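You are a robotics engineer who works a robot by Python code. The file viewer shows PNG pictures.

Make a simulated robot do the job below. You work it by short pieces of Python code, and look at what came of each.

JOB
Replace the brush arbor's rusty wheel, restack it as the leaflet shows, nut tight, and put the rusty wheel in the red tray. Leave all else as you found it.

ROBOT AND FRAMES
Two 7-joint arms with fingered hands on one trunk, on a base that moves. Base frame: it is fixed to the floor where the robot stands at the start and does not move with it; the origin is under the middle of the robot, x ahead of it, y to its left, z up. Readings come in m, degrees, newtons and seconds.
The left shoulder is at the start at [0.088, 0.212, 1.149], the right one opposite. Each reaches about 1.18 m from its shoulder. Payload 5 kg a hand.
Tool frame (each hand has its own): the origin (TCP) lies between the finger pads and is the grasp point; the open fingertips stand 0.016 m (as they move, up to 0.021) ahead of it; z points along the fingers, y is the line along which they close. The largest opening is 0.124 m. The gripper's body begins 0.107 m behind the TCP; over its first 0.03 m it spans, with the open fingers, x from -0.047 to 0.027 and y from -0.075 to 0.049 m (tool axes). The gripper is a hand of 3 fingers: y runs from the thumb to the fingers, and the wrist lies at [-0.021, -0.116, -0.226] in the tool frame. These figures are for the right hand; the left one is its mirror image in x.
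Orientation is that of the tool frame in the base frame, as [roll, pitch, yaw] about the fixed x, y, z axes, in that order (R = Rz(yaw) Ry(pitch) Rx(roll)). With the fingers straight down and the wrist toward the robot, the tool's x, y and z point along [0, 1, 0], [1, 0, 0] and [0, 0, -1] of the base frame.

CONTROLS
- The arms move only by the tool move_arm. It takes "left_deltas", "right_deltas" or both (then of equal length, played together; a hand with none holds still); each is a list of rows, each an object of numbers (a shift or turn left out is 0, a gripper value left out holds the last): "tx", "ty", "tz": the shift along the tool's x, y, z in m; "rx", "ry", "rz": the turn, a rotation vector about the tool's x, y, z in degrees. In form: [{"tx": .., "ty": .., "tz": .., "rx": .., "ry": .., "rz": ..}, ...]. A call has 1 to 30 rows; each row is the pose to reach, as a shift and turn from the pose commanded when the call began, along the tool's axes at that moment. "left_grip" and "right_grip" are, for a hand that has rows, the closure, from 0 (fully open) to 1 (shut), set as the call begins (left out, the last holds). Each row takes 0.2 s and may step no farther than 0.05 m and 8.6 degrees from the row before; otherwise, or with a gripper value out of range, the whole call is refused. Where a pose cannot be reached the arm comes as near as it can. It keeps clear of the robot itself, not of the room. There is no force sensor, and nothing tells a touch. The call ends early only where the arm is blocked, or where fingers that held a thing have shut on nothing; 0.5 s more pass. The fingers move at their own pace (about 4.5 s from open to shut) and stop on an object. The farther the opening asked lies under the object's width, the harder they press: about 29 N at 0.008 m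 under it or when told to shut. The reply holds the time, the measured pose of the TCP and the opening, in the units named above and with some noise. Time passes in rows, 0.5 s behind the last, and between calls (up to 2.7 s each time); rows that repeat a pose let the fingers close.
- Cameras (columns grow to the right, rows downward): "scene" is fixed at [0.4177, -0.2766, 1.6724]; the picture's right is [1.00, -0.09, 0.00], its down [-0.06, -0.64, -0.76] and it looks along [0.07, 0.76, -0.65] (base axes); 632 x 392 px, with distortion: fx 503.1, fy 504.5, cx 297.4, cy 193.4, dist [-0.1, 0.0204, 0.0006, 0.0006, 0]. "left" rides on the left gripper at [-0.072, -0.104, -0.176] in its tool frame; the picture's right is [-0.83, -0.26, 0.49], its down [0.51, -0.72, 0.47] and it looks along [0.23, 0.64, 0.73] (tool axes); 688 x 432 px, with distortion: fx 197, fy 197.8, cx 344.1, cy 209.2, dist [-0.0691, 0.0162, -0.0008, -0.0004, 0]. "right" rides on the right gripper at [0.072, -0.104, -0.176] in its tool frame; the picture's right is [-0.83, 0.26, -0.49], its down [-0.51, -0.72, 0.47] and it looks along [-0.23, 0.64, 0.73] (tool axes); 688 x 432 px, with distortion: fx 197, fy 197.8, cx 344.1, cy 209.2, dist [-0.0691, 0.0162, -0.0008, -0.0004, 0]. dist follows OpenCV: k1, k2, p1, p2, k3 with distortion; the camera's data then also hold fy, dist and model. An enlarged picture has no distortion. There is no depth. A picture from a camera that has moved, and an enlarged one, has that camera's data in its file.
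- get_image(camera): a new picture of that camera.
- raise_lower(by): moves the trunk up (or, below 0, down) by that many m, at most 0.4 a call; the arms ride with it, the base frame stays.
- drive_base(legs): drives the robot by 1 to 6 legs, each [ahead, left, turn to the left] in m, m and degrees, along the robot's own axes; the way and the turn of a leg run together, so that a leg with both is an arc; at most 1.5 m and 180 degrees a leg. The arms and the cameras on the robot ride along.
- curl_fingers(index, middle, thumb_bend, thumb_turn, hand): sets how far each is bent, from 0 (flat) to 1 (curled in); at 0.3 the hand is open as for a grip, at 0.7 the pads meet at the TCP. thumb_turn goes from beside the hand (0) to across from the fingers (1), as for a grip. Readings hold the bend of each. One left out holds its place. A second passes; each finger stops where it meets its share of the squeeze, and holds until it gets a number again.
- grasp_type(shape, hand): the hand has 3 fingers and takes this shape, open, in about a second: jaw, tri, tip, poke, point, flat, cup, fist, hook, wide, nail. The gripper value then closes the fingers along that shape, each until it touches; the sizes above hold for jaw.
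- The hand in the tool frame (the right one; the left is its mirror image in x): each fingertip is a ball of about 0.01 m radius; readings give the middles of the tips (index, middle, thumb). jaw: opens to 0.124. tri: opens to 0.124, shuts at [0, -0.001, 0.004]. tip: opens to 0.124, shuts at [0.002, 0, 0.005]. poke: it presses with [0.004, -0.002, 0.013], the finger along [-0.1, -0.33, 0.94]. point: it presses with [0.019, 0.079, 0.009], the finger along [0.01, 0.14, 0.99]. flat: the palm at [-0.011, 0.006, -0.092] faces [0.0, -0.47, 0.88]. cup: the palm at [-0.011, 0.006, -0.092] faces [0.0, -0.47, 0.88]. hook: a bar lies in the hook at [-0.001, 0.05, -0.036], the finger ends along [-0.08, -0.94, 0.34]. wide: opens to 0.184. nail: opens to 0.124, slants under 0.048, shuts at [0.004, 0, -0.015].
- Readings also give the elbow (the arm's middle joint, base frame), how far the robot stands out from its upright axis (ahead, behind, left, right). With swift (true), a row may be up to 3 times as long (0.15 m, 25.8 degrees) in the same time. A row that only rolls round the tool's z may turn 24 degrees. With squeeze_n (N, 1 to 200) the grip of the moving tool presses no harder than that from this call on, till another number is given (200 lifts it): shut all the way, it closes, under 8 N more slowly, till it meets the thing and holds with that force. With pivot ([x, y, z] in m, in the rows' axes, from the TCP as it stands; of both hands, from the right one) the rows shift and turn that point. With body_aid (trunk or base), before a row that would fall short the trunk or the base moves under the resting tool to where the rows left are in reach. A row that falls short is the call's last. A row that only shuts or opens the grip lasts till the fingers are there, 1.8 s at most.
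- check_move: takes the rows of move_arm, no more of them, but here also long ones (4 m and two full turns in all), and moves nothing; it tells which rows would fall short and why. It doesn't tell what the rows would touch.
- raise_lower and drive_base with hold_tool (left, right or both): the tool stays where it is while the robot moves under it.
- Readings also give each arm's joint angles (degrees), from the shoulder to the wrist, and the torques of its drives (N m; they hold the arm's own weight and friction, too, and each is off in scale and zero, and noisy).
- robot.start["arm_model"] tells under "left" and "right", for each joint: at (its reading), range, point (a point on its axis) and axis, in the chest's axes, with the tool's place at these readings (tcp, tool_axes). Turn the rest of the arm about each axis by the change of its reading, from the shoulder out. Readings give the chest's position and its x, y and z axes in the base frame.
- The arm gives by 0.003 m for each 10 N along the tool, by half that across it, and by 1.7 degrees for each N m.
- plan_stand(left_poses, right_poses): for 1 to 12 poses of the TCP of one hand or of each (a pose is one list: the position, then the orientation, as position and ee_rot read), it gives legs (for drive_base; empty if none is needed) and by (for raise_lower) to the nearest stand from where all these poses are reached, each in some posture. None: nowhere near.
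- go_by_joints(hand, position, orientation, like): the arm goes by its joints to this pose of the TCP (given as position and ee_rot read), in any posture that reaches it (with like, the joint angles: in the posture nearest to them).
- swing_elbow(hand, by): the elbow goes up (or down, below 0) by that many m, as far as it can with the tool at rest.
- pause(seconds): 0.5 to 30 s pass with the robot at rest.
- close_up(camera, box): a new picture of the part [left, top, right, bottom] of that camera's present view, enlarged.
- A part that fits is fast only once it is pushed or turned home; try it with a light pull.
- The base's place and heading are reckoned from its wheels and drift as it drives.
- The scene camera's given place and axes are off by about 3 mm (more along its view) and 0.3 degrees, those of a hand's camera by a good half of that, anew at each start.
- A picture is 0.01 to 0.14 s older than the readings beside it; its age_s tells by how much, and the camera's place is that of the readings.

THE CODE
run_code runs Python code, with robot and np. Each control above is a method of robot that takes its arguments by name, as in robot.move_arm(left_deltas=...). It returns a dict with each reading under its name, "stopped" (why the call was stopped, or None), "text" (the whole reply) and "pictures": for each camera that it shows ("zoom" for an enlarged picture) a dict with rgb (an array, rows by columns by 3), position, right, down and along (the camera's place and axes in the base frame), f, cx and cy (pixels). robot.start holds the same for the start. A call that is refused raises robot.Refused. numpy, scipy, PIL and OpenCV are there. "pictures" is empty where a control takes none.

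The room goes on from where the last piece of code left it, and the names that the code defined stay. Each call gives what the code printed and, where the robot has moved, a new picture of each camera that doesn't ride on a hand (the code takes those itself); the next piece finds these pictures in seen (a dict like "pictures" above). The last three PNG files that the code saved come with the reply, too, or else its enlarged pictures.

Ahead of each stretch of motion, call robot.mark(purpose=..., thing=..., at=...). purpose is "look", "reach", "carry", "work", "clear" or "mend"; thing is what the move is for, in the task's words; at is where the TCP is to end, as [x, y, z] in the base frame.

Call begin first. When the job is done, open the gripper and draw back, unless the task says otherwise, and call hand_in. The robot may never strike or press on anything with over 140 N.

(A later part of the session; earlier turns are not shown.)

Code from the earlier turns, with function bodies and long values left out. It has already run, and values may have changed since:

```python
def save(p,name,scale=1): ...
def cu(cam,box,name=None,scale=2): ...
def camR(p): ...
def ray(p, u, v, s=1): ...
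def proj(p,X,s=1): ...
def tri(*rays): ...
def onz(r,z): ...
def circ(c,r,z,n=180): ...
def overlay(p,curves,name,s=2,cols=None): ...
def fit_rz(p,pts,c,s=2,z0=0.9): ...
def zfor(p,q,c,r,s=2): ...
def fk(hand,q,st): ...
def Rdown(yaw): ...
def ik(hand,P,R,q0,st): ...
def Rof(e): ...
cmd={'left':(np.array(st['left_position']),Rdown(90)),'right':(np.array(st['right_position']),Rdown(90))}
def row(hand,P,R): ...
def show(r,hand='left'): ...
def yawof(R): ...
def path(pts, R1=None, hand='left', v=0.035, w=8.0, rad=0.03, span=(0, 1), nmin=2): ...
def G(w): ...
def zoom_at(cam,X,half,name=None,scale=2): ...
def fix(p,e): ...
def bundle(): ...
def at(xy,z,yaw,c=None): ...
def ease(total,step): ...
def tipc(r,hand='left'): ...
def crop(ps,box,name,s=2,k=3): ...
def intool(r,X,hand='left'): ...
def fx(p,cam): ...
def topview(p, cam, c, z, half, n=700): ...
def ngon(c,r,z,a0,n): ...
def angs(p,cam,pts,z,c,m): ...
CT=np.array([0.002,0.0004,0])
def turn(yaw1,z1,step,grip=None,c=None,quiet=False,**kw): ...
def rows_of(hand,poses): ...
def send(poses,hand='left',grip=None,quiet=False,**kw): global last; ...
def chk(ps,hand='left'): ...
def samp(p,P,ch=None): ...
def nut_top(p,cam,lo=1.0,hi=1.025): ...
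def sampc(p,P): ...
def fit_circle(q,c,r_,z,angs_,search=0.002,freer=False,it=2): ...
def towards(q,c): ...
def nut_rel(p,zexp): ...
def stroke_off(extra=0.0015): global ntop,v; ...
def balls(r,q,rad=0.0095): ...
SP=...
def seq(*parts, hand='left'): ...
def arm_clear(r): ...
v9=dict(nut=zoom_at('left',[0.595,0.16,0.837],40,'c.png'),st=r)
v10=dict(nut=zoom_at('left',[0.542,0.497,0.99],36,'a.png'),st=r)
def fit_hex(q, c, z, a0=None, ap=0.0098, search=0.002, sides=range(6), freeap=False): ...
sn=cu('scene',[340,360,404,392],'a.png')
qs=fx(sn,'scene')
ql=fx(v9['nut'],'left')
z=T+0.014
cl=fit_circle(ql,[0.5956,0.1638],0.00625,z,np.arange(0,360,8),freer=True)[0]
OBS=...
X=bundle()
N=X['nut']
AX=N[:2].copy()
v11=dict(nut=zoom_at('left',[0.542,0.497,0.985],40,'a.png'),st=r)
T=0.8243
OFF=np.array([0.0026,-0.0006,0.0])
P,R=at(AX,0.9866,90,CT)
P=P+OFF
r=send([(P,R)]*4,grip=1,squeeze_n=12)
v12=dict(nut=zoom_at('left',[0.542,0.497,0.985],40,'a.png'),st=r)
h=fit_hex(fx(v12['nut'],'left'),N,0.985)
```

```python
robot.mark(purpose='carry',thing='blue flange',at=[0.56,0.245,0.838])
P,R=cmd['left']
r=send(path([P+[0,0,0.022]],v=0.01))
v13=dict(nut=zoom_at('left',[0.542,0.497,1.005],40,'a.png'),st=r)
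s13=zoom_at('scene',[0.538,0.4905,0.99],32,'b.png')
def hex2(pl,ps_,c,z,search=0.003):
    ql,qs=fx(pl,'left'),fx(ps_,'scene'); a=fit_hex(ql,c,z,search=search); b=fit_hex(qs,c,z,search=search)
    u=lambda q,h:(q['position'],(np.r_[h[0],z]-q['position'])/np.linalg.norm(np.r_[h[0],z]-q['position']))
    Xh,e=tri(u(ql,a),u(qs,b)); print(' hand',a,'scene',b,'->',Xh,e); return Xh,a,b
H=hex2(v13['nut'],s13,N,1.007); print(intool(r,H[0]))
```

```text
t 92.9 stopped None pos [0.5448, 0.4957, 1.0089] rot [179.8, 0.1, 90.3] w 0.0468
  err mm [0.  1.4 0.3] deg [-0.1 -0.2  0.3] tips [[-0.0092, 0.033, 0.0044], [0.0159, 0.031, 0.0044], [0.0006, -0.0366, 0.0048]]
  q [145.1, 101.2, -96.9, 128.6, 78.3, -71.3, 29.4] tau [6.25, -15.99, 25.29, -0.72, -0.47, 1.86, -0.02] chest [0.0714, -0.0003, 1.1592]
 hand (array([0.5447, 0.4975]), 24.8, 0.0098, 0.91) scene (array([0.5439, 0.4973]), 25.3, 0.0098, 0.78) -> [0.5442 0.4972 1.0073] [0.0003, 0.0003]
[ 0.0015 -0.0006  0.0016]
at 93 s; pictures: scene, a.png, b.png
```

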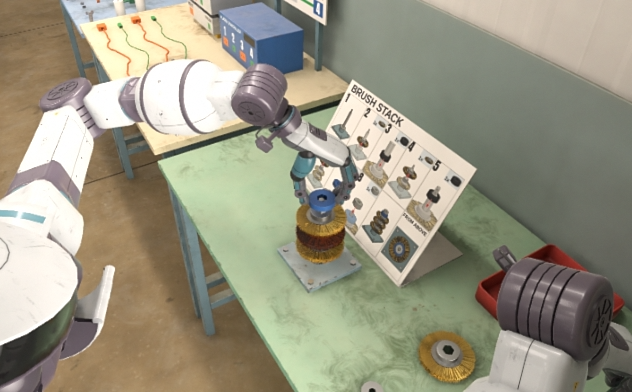

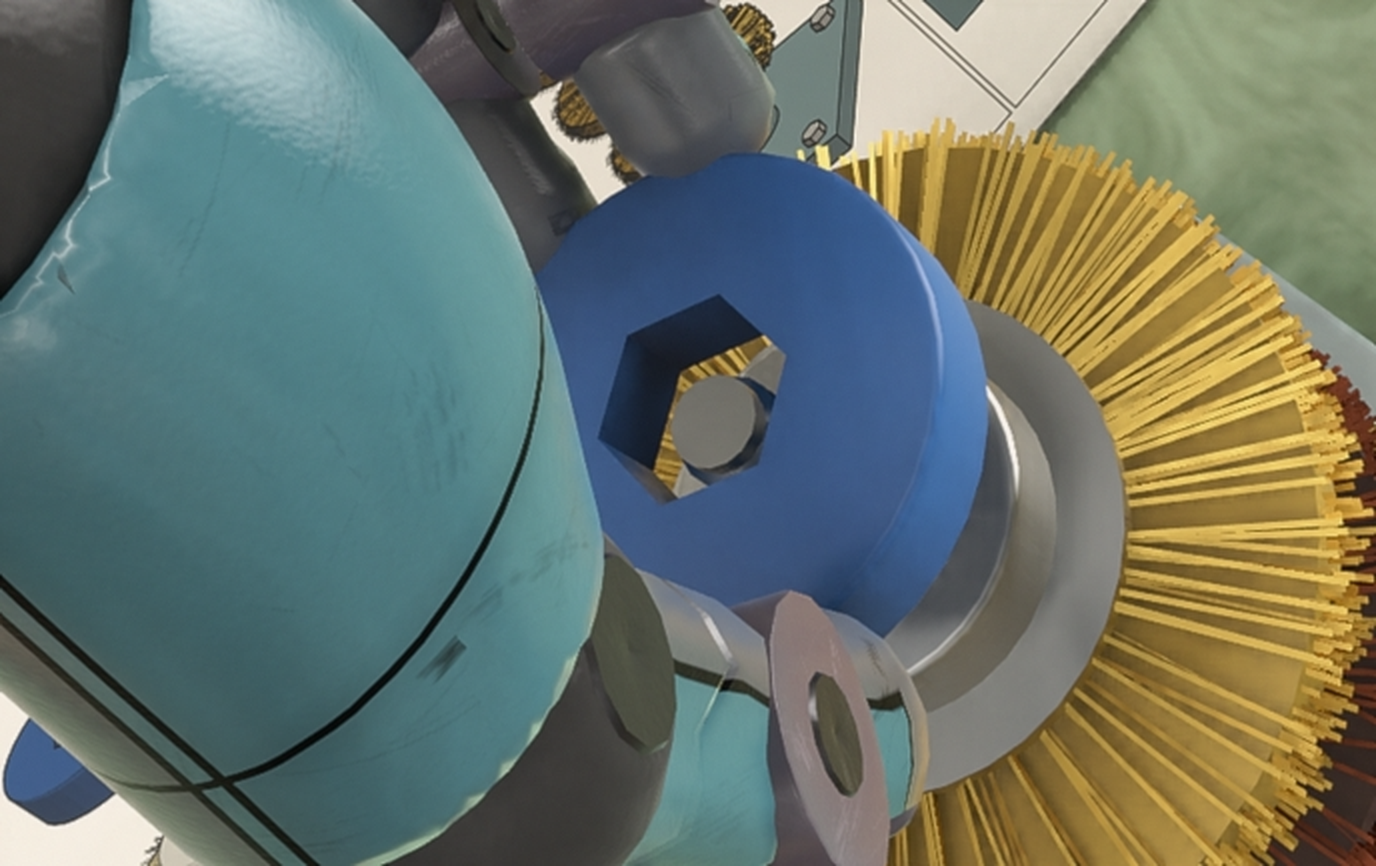

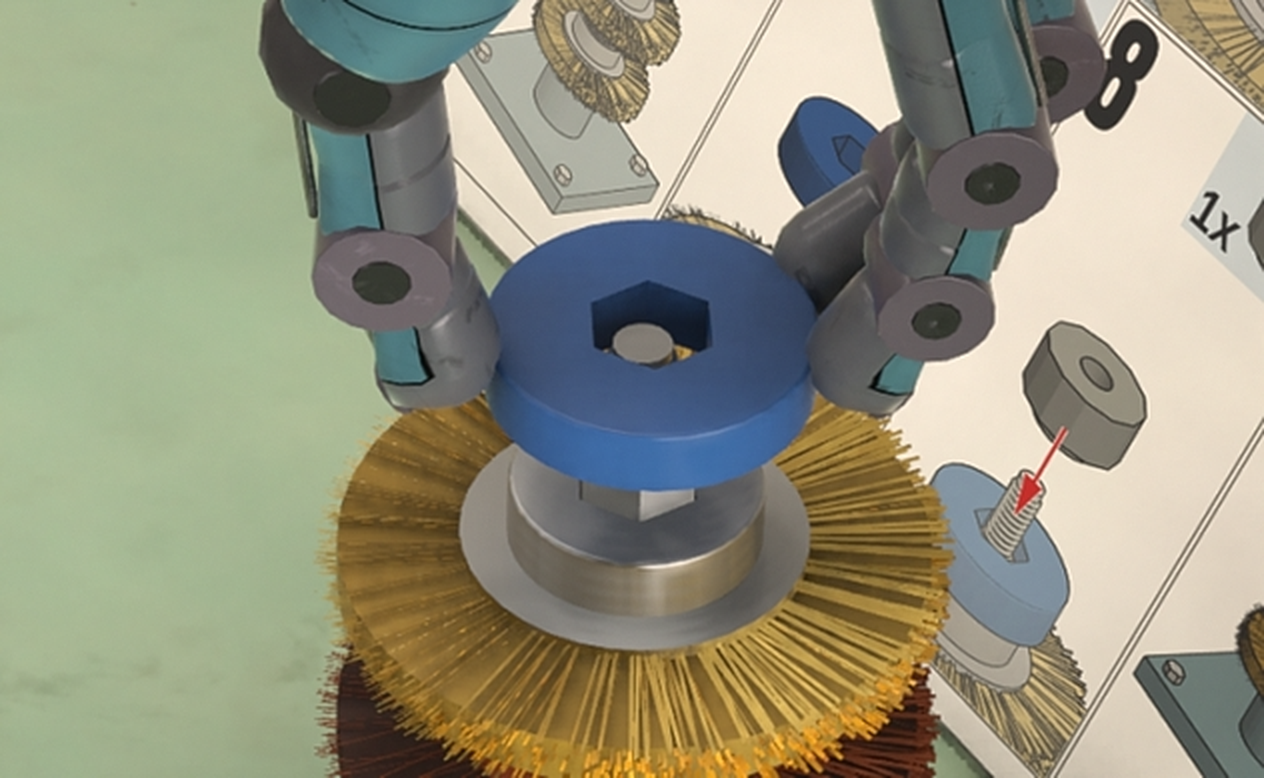

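```python
def slow_down(xy,z0,z1,R): return [(np.r_[xy,z0+(z1-z0)*f],R) for f in (0.5,0.85,1)]
def carry_to(xy,z,zup,R=None,via=None):
    P0,R0=cmd['left']; R=R0 if R is None else R
    mid=P0[:2]+(xy-P0[:2])*0.55 if via is None else via
    ps=path([np.r_[P0[:2],zup],np.r_[mid,zup],np.r_[xy,0.91],np.r_[xy,z+0.008]],R,rad=0.02,v=0.035,span=(0.15,0.8))+[(np.r_[xy,z+0.002],R),(np.r_[xy,z],R)]
    return ps
ps=carry_to(SP['blue'],0.8375,1.05); chk(ps)
r=send(ps); print(arm_clear(r))
va=zoom_at('left',np.r_[SP['blue'],0.836],40)
robot.mark(purpose='clear',thing='blue flange',at=cmd['left'][0].tolist())
r=send([cmd['left']],grip=G(0.072))
vb=zoom_at('left',np.r_[SP['blue'],0.836],40,'c.png')
for p in (va,vb): print(fit_hex(fx(p,'left'),SP['blue']+[0,0.002],T+0.012,search=0.004,freeap=True))
PARK=dict(blue=(cmd['left'],vb,r))
P,R=at(AX,0.976,90,CT); P=P+[0.0018,-0.001,0]
robot.mark(purpose='reach',thing='top wheel',at=P.tolist())
def to_arbor(P,R):
    P0=cmd['left'][0]
    return path([np.r_[P0[:2],0.90],np.r_[P0[:2]+(P[:2]-P0[:2])*0.45,1.045],np.r_[P[:2],1.045],P+[0,0,0.004]],R,rad=0.025,v=0.04,span=(0.1,0.7))+[(P,R)]
ps=to_arbor(P,R); chk(ps)
r=send(ps,grip=G(0.066))
v14=dict(nut=zoom_at('left',[0.542,0.497,0.975],44,'a.png'),st=r)
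s14=zoom_at('scene',[0.538,0.4905,0.99],32,'b.png')
```

```text
every row is in reach
t 96.3 stopped None pos [0.5591, 0.2451, 0.8388] rot [-179.7, -0.1, 89.8] w 0.0458
  err mm [-0.9  0.1  1.3] deg [ 0.1  0.3 -0.2] tips [[-0.0088, 0.0317, 0.0047], [0.0154, 0.0306, 0.0055], [0.0006, -0.0366, 0.0048]]
  q [127.4, 73.2, -108.9, 141.9, 42.4, -69.7, 79.2] tau [16.02, -5.09, 22.13, 3.74, -1.06, 0.84, 0.13] chest [0.071, -0.0008, 1.1573]
(array([0.26, 0.66, 1.15]), array([0.44, 0.27, 1.06]), np.float64(0.187))
t 97.7 stopped None pos [0.5591, 0.245, 0.8389] rot [-179.8, -0.1, 89.9] w 0.0708
  err mm [-0.9  0.   1.4] deg [ 0.1  0.2 -0.1] tips [[-0.0088, 0.0447, 0.0043], [0.0164, 0.0463, 0.0048], [-0.0004, -0.0464, 0.004]]
  q [127.4, 73.2, -108.8, 141.9, 42.4, -69.7, 79.2] tau [14.04, -5.26, 21.64, 0.73, -0.91, 0.62, 0.11] chest [0.0709, -0.001, 1.1573]
(array([0.5585, 0.2474]), 24.3, 0.00975, 0.98)
(array([0.5566, 0.2465]), 24.1, 0.00966, 0.98)
every row is in reach
t 100.9 stopped None pos [0.541, 0.4949, 0.9762] rot [180.0, 0.0, 89.9] w 0.0656
  err mm [-3.   1.   0.2] deg [ 0.  -0.  -0.1] tips [[-0.0081, 0.0417, 0.0048], [0.016, 0.0429, 0.0048], [-0.0001, -0.0436, 0.0037]]
  q [142.5, 102.3, -99.0, 129.5, 75.6, -67.6, 29.6] tau [7.13, -13.68, 23.02, -0.23, -0.32, 1.77, 0.22] chest [0.0699, -0.0007, 1.1589]
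at 101 s; pictures: scene, c.png, a.png, b.png
```

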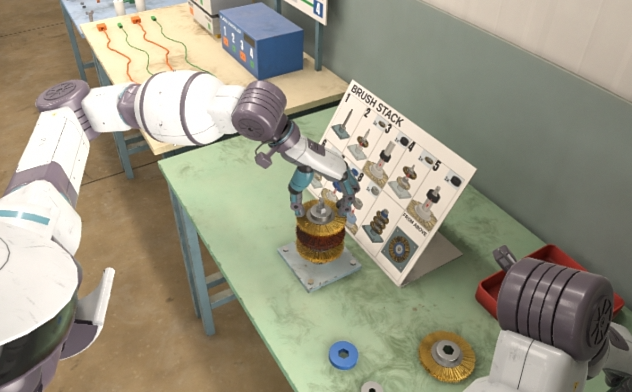

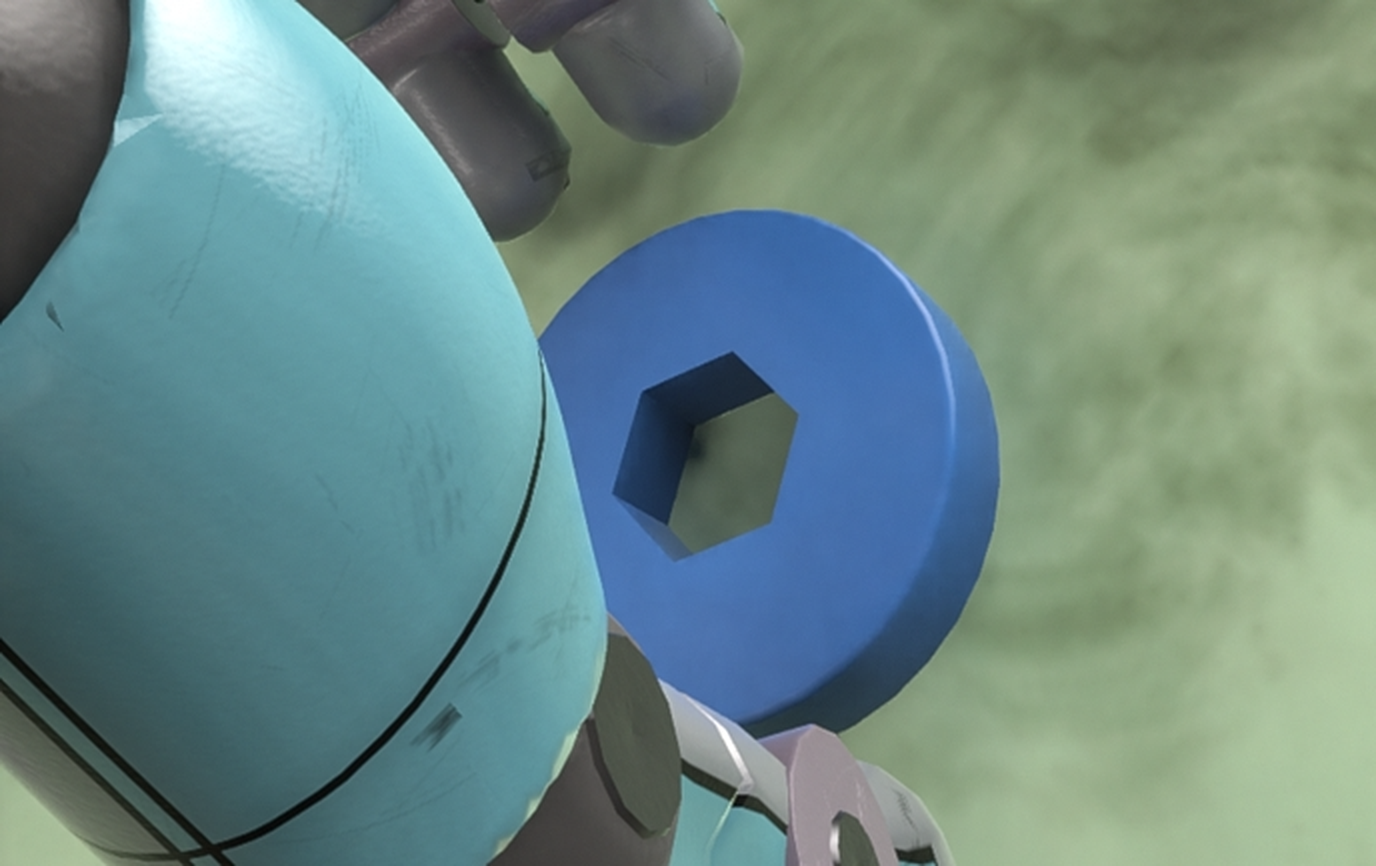

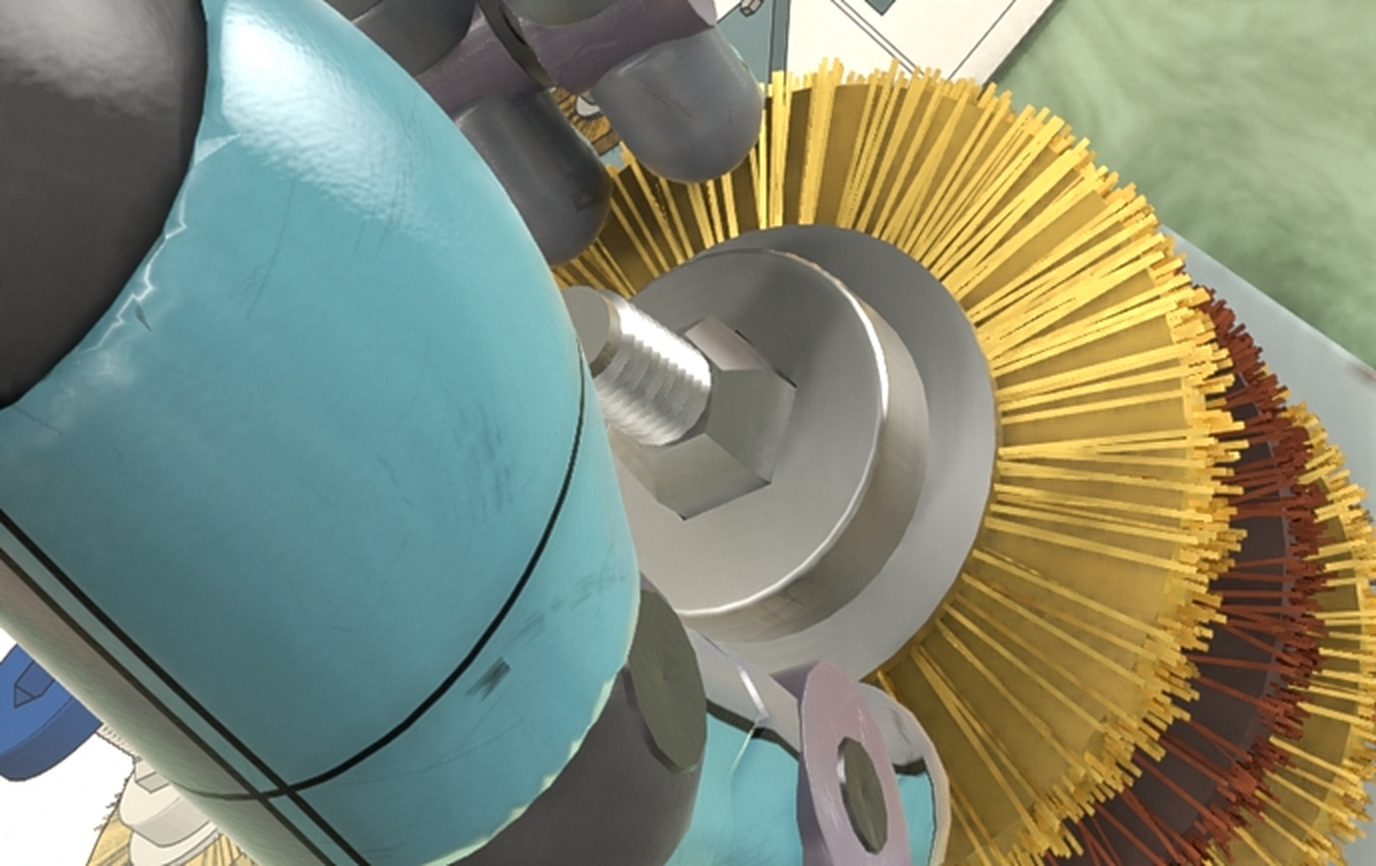

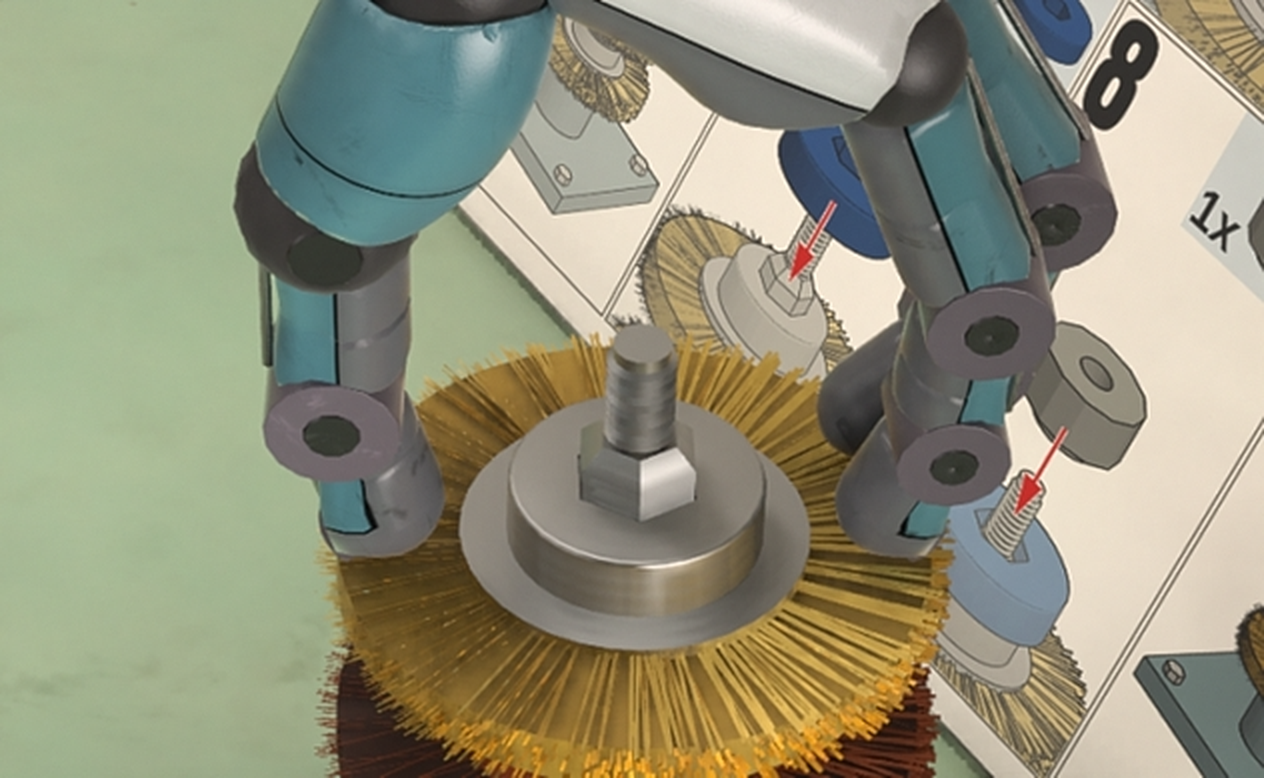

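```python
sb=zoom_at('scene',np.r_[SP['blue'],0.836],30)
Hb=hex2(vb,sb,[0.557,0.247],T+0.012)
r=send([cmd['left']],grip=1,squeeze_n=14)
robot.mark(purpose='carry',thing='top wheel',at=[0.66,0.325,0.85])
P,R=cmd['left']
r=send([(P+[dx,0,dz],R) for dx,dz in ((-0.001,0.003),(-0.002,0.009),(-0.0025,0.018),(-0.0025,0.027),(-0.0025,0.032))])
v15=dict(nut=zoom_at('left',[0.542,0.497,1.005],44,'a.png'),st=r)
s15=zoom_at('scene',[0.538,0.4905,0.99],32,'b.png')
H=hex2(v15['nut'],s15,N,1.005); print(intool(r,H[0]))
```

```text
hand (array([0.5567, 0.2465]), 24.2, 0.0098, 0.57) scene (array([0.5567, 0.2451]), 23.9, 0.0098, 0.96) -> [0.5572 0.2466 0.8348] [0.0005, 0.0005]
t 102.9 stopped None pos [0.5411, 0.4947, 0.9763] rot [179.9, 0.0, 89.9] w 0.0366
  err mm [-2.9  0.8  0.3] deg [-0.  -0.1 -0.1] tips [[-0.008, 0.0273, 0.0048], [0.0154, 0.0266, 0.0048], [0.0006, -0.0302, 0.0028]]
  q [142.5, 102.3, -99.0, 129.6, 75.6, -67.6, 29.7] tau [5.9, -13.51, 23.85, 0.3, -0.21, 1.56, -0.11] chest [0.07, -0.0008, 1.1589]
t 104.4 stopped None pos [0.5403, 0.4941, 1.0098] rot [180.0, 0.0, 89.8] w 0.0344
  err mm [-1.2  0.2  1.8] deg [-0.   0.  -0.2] tips [[-0.0091, 0.0266, 0.0048], [0.0155, 0.026, 0.0051], [-0.0001, -0.0299, 0.0038]]
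  q [143.2, 101.6, -95.1, 129.0, 78.7, -71.2, 29.0] tau [7.86, -14.21, 23.94, -0.71, -0.31, 1.81, 0.14] chest [0.0701, -0.0006, 1.1589]
 hand (array([0.5422, 0.4972]), 24.2, 0.0098, 1.0) scene (array([0.5412, 0.4971]), 24.3, 0.0098, 0.98) -> [0.5413 0.4967 1.0057] [0.0004, 0.0004]
[0.0026 0.001  0.0041]
at 104 s; pictures: scene, a.png, b.png
```

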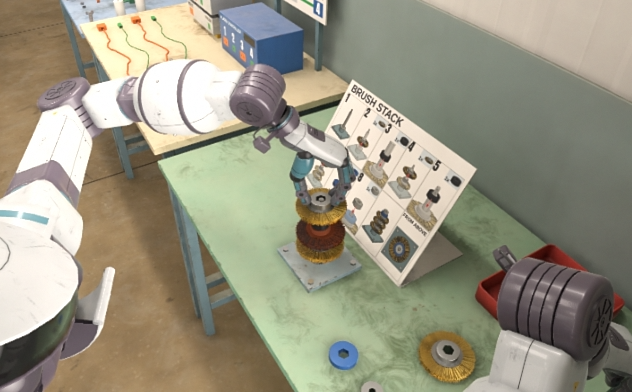

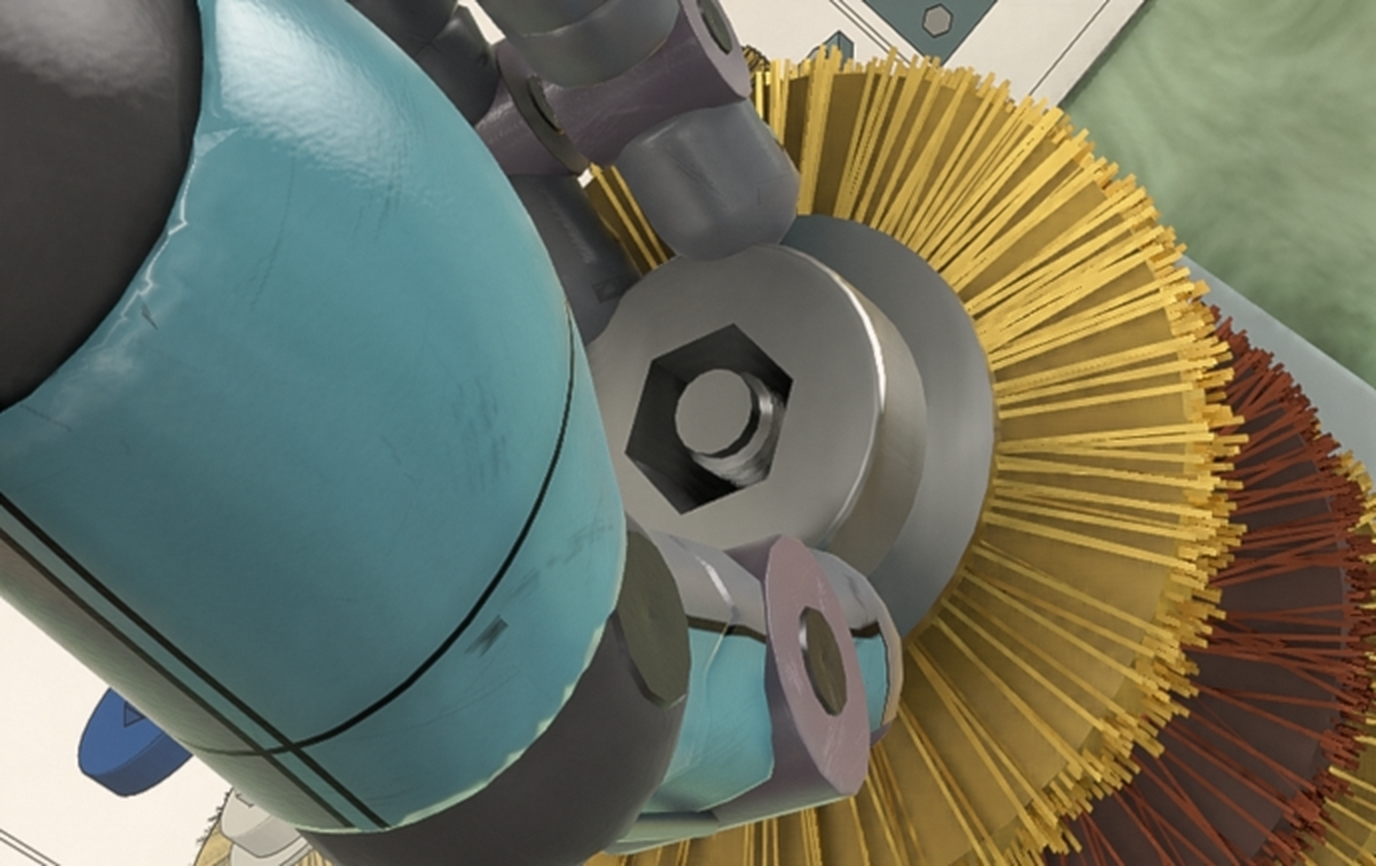

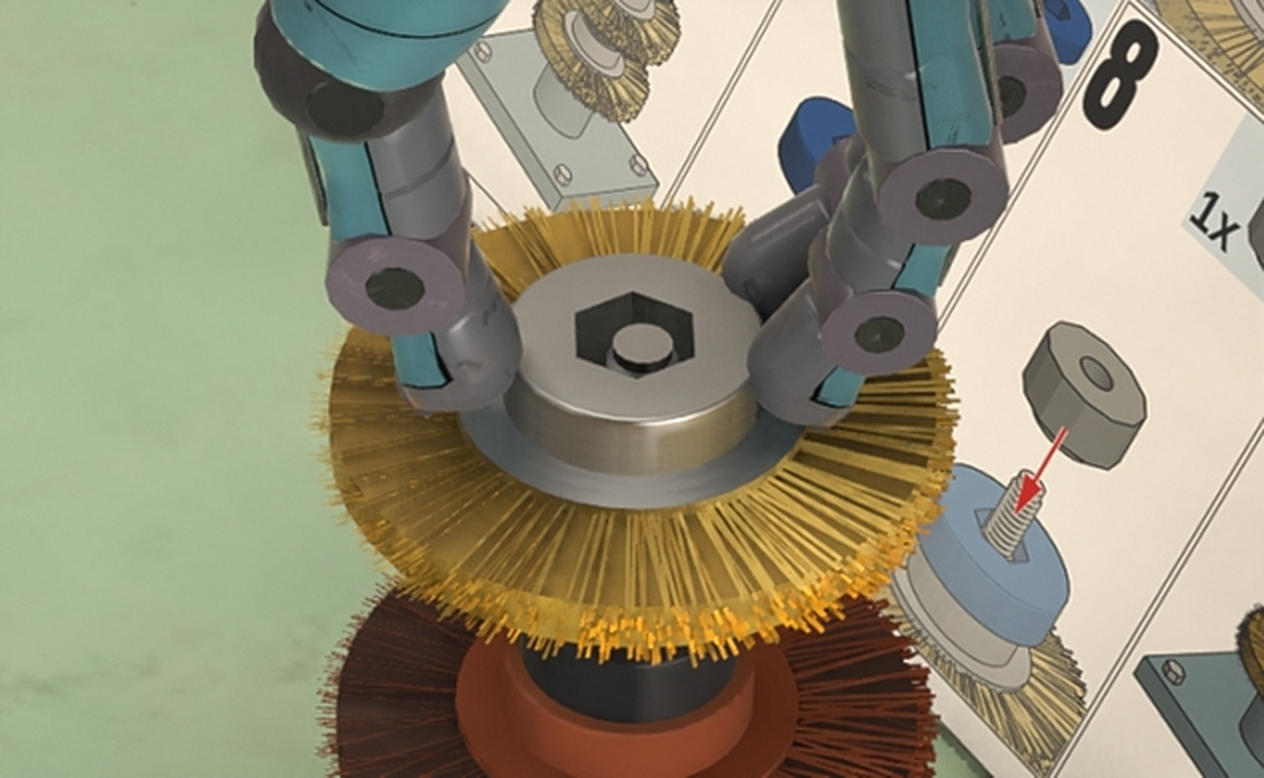

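```python
T=0.823
ps=carry_to(SP['wheel'],0.8492,1.065); chk(ps)
r=send(ps); print(arm_clear(r))
va=zoom_at('left',np.r_[SP['wheel'],0.846],44)
robot.mark(purpose='clear',thing='top wheel',at=cmd['left'][0].tolist())
r=send([cmd['left']],grip=G(0.06))
vb=zoom_at('left',np.r_[SP['wheel'],0.846],44,'c.png')
for p in (va,vb): print(fit_hex(fx(p,'left'),SP['wheel']+[0,0.002],0.8467,search=0.004,freeap=True))
PARK['wheel']=(cmd['left'],vb,r)
P,R=at(AX,0.9485,90,CT); P=P+[0.002,-0.0008,0]
robot.mark(purpose='reach',thing='spacer',at=P.tolist())
ps=to_arbor(P,R); chk(ps)
r=send(ps)
v16=dict(nut=zoom_at('left',[0.542,0.497,0.955],44,'a.png'),st=r)
s16=zoom_at('scene',[0.538,0.4905,0.975],34,'b.png')
```

```text
every row is in reach
t 107.7 stopped None pos [0.6588, 0.3244, 0.8505] rot [-179.9, 0.0, 89.9] w 0.0332
  err mm [-1.2 -0.6  1.3] deg [ 0.   0.1 -0.1] tips [[-0.0091, 0.0266, 0.0048], [0.0155, 0.026, 0.0051], [-0.0001, -0.0299, 0.0038]]
  q [128.5, 74.9, -106.3, 126.2, 51.7, -59.8, 63.1] tau [16.89, -6.65, 24.42, 1.4, -0.73, 1.01, 0.06] chest [0.0714, -0.0009, 1.1602]
(array([0.25, 0.66, 1.15]), array([0.54, 0.35, 1.08]), np.float64(0.137))
t 109.5 stopped None pos [0.6591, 0.3243, 0.8501] rot [180.0, -0.1, 89.9] w 0.0608
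  err mm [-0.9 -0.7  0.9] deg [ 0.1 -0.  -0.1] tips [[-0.0081, 0.0394, 0.0046], [0.0157, 0.039, 0.0046], [0.0001, -0.0422, 0.0027]]
  q [128.4, 74.9, -106.3, 126.3, 51.4, -59.7, 63.3] tau [16.68, -5.37, 23.42, 0.41, -0.67, 1.04, 0.14] chest [0.0713, -0.0009, 1.1602]
(array([0.6597, 0.3282]), 24.4, 0.00985, 1.0)
(array([0.6603, 0.3277]), 24.4, 0.00983, 1.0)
every row is in reach
t 112.6 stopped None pos [0.5438, 0.4936, 0.9505] rot [180.0, -0.1, 89.8] w 0.0599
  err mm [-0.4 -0.5  2. ] deg [ 0.1 -0.  -0.2] tips [[-0.0074, 0.0387, 0.0057], [0.0157, 0.039, 0.0046], [0.0001, -0.0422, 0.0027]]
  q [142.0, 102.7, -102.5, 129.7, 72.8, -64.7, 30.3] tau [6.45, -13.42, 23.69, -0.29, -0.28, 1.64, 0.03] chest [0.0714, -0.0009, 1.1602]
at 113 s; pictures: scene, c.png, a.png, b.png
```

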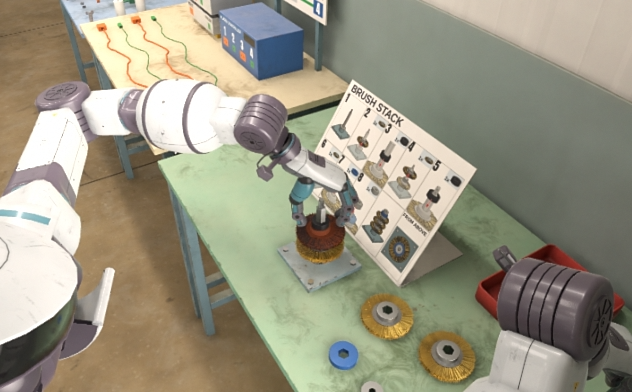

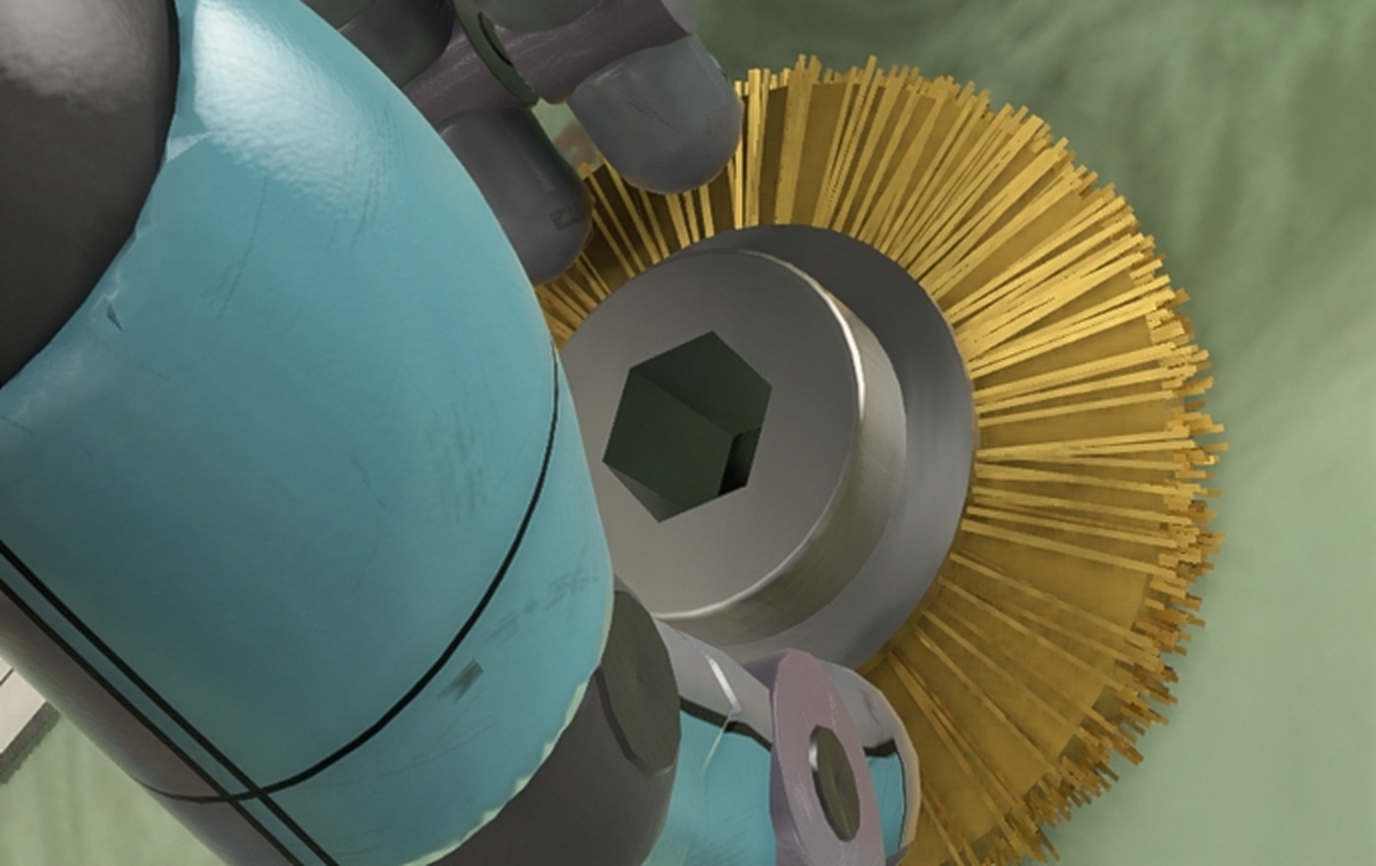

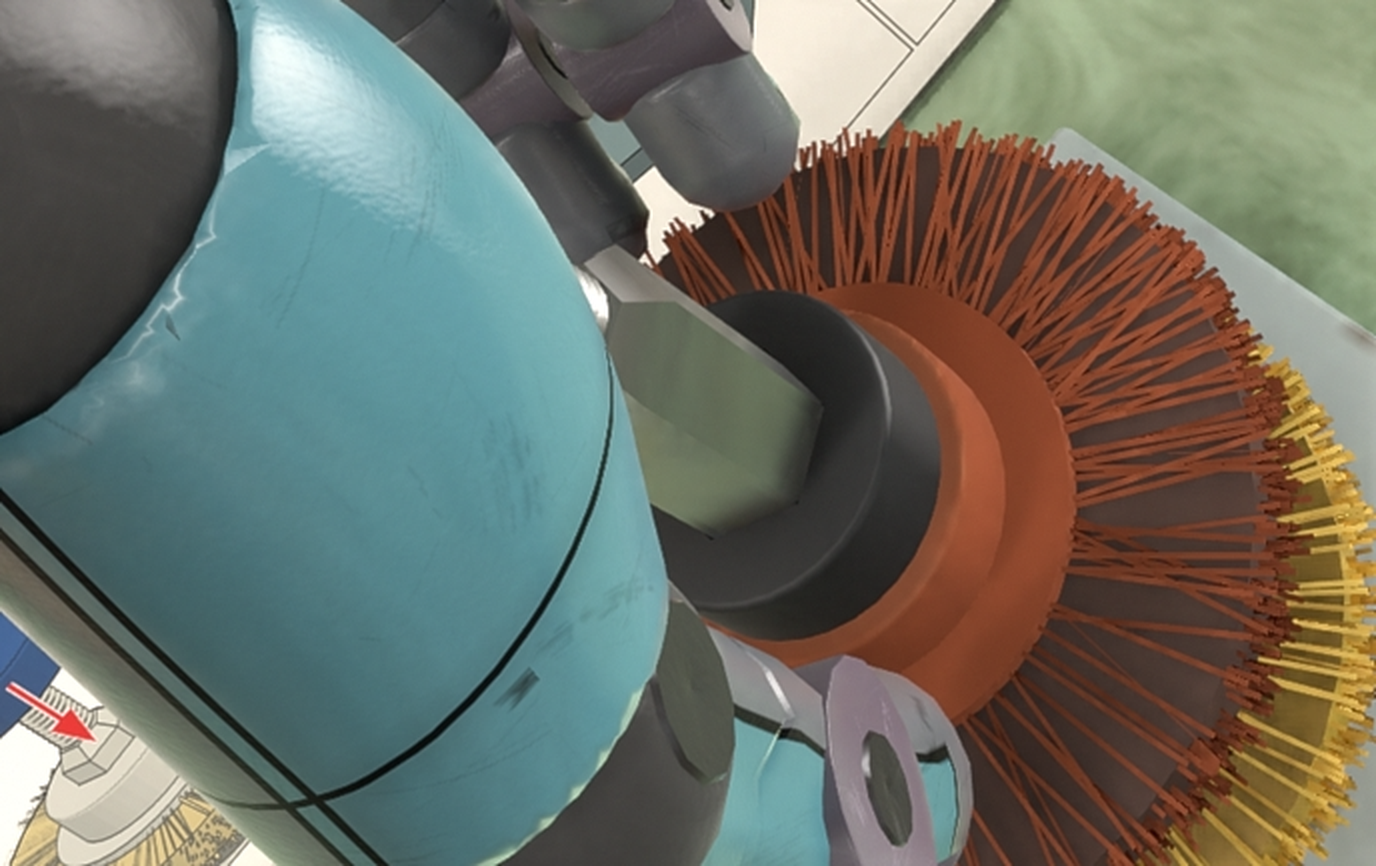

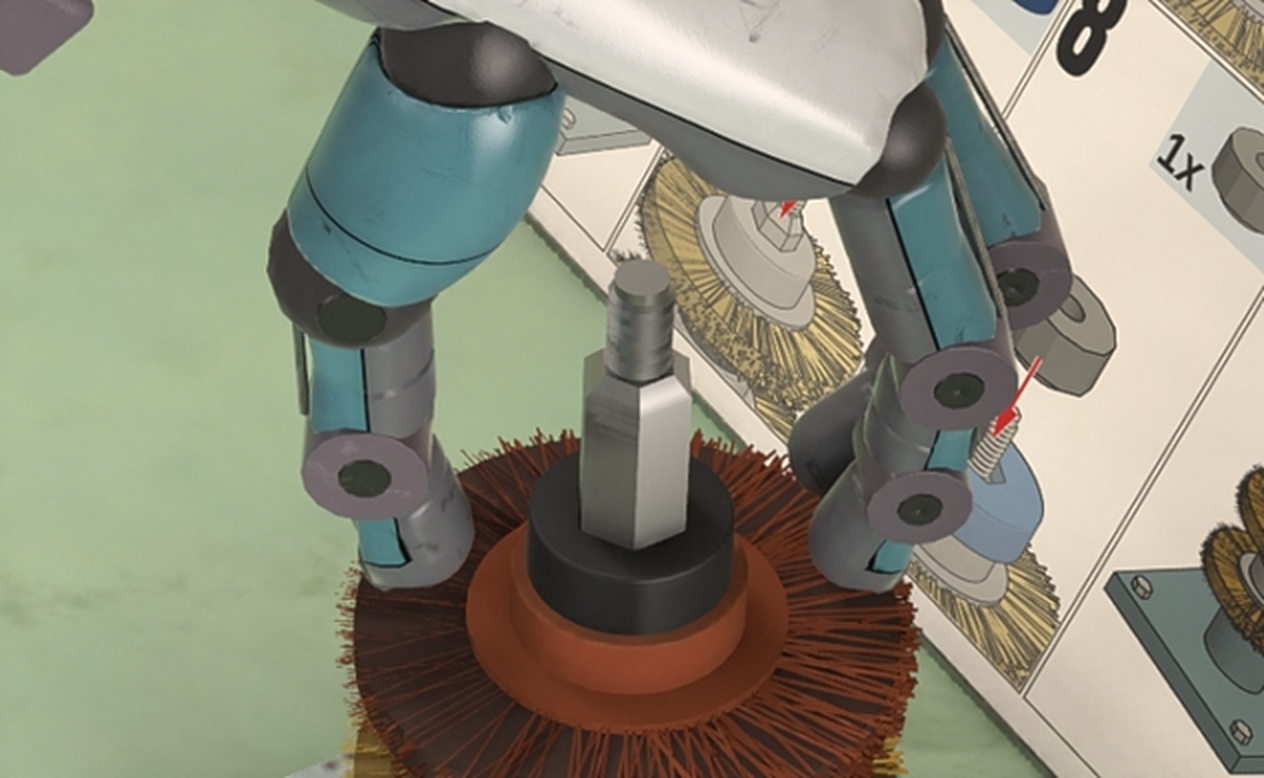

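```python
q=fx(s16,'scene')
for n,pt,rr_ in [('spacer top',(632,582),.0185),('spacer bot',(630,635),.019),('hub top',(630,644),.0215),('hub bot',(629,695),.0217),('flange',(628,730),.03),('hex shoulder',(638,404),.011),('hex top',(639,388),.0075)]:
    print(n,zfor(q,pt,N,rr_))
r=send([cmd['left']],grip=1,squeeze_n=14)
assert 0.024<r['left_width']<0.036
robot.mark(purpose='carry',thing='spacer',at=[0.535,0.33,0.838])
def lift_carry(xy,z,zfree,zup,dx=-0.0012,R=None,via=None):
    P,R0=cmd['left']; R=R0 if R is None else R
    ps=[]; dz=0; stp=0.003
    while P[2]+dz<zfree:
        dz+=stp; stp=min(stp+0.004,0.014); ps.append((P+[dx*min(1,dz/0.008),0,dz],R0))
    P1=ps[-1][0]; mid=P1[:2]+(xy-P1[:2])*0.55 if via is None else via
    return seq(lambda:ps,lambda:path([np.r_[P1[:2],zup],np.r_[mid,zup],np.r_[xy,z+0.07],np.r_[xy,z+0.008]],R,rad=0.02,v=0.035,span=(0.15,0.8))+[(np.r_[xy,z+0.002],R),(np.r_[xy,z],R)])
ps=lift_carry(SP['spacer'],0.8378,0.998,1.05); print(len(ps)); chk(ps)
r=send(ps); print(arm_clear(r))
va=zoom_at('left',np.r_[SP['spacer'],0.838],44,'a.png')
```

```text
spacer top 0.9464
spacer bot 0.9335
hub top 0.9337
hub bot 0.9209
flange 0.9202
hex shoulder 0.9828
hex top 0.9835
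t 114.8 stopped None pos [0.544, 0.4935, 0.9509] rot [180.0, 0.0, 89.9] w 0.0266
  err mm [-0.2 -0.6  2.4] deg [ 0.  -0.  -0.1] tips [[-0.009, 0.0219, 0.0066], [0.0159, 0.02, 0.0058], [0.0006, -0.0292, 0.0046]]
  q [142.1, 102.7, -102.5, 129.7, 72.8, -64.6, 30.4] tau [6.7, -11.83, 22.89, 0.32, -0.11, 1.16, 0.04] chest [0.0714, -0.001, 1.1602]
20
every row is in reach
t 119.1 stopped None pos [0.534, 0.3295, 0.8381] rot [180.0, 0.0, 89.8] w 0.0271
  err mm [-1.  -0.5  0.3] deg [-0.   0.  -0.2] tips [[-0.0085, 0.0226, 0.0052], [0.0159, 0.02, 0.0058], [0.0, -0.0283, 0.0036]]
  q [123.5, 87.7, -105.3, 141.9, 44.4, -62.2, 66.1] tau [9.88, -3.46, 20.31, 2.78, -0.9, 1.04, 0.02] chest [0.0714, 0.0003, 1.1608]
(array([0.14, 0.69, 1.14]), array([0.42, 0.35, 1.06]), np.float64(0.17))
at 119 s; pictures: scene, a.png
```

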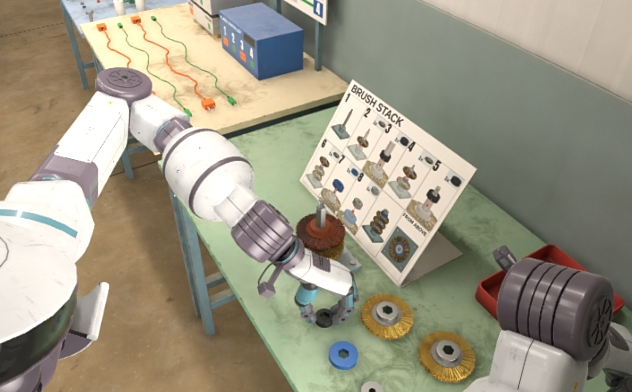

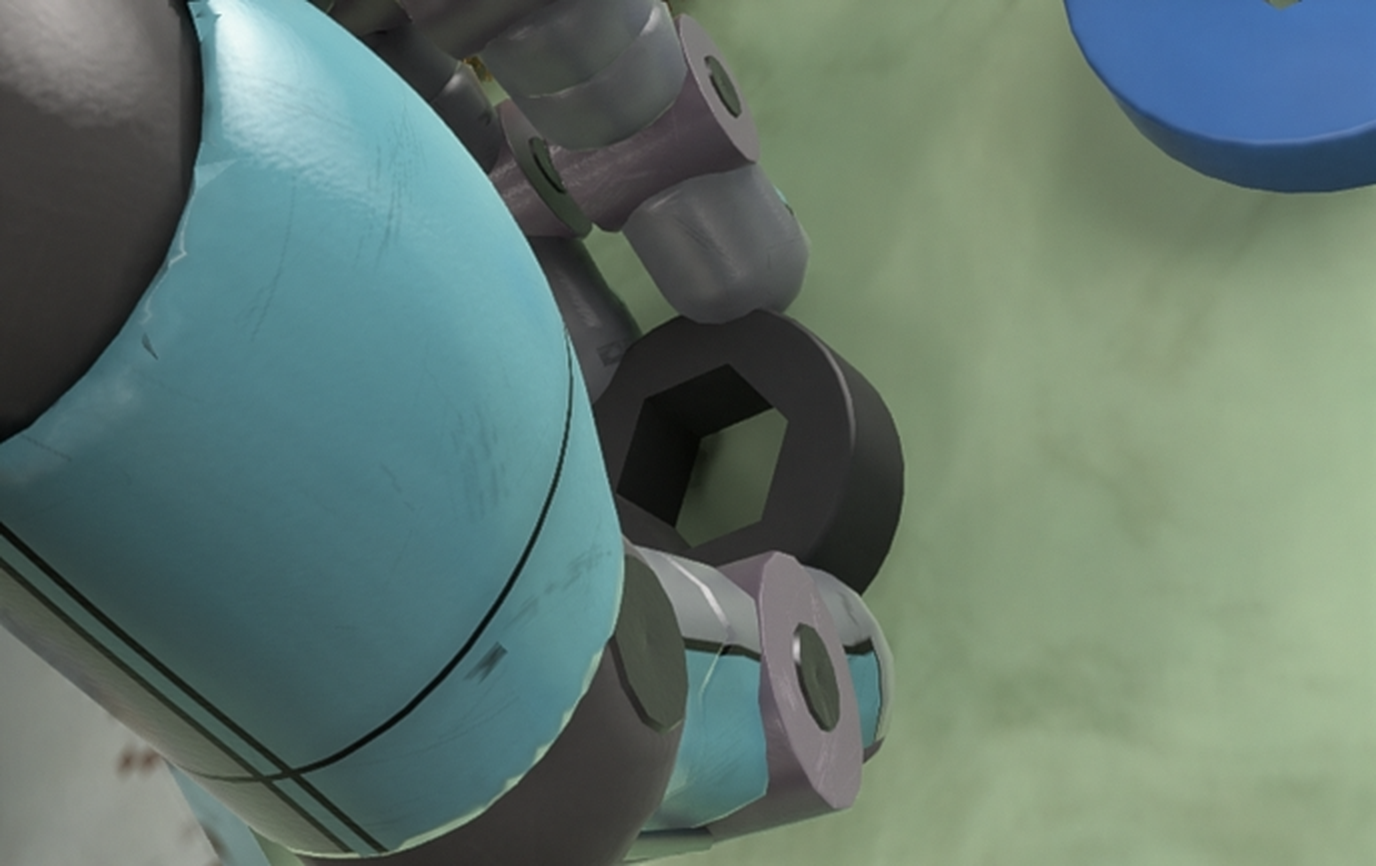

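```python
robot.mark(purpose='clear',thing='spacer',at=cmd['left'][0].tolist())
r=send([cmd['left']],grip=G(0.06))
vb=zoom_at('left',np.r_[SP['spacer'],0.838],44)
PARK['spacer']=(cmd['left'],vb,r)
P,R=at(AX,0.9343,90,CT); P=P+[0.0012,-0.0003,0]
robot.mark(purpose='reach',thing='rusty wheel',at=P.tolist())
ps=to_arbor(P,R); chk(ps)
r=send(ps)
v17=dict(nut=zoom_at('left',[0.542,0.497,0.94],44,'a.png'),st=r)
s17=zoom_at('scene',[0.538,0.4905,0.965],36,'b.png')
ss=zoom_at('scene',np.r_[SP['spacer'],0.838],30,'c.png')
Hs=hex2(vb,ss,SP['spacer']+[-0.002,0.002],0.837)
```

```text
t 120.7 stopped None pos [0.534, 0.3296, 0.8385] rot [180.0, 0.0, 89.9] w 0.0593
  err mm [-1.  -0.4  0.7] deg [ 0.  -0.  -0.1] tips [[-0.0093, 0.04, 0.0049], [0.0143, 0.04, 0.0053], [0.0004, -0.0408, 0.0035]]
  q [123.5, 87.7, -105.3, 141.9, 44.4, -62.2, 66.1] tau [10.72, -3.11, 21.09, 2.09, -0.76, 1.15, 0.02] chest [0.0713, 0.0002, 1.1608]
every row is in reach
t 123.6 stopped None pos [0.543, 0.4943, 0.9356] rot [179.9, 0.0, 89.9] w 0.0596
  err mm [-0.4 -0.3  1.3] deg [-0.  -0.1 -0.1] tips [[-0.0093, 0.04, 0.0049], [0.0143, 0.04, 0.0053], [0.0004, -0.0408, 0.0035]]
  q [140.8, 103.0, -103.5, 129.9, 71.4, -62.8, 30.7] tau [4.97, -12.79, 21.88, 0.24, -0.13, 1.07, 0.07] chest [0.0711, -0.0002, 1.1603]
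 hand (array([0.5318, 0.3329]), 24.3, 0.0098, 0.94) scene (array([0.5323, 0.333 ]), 24.3, 0.0098, 0.96) -> [0.5323 0.3334 0.8363] [0.0001, 0.0001]
at 124 s; pictures: scene, a.png, b.png, c.png
```

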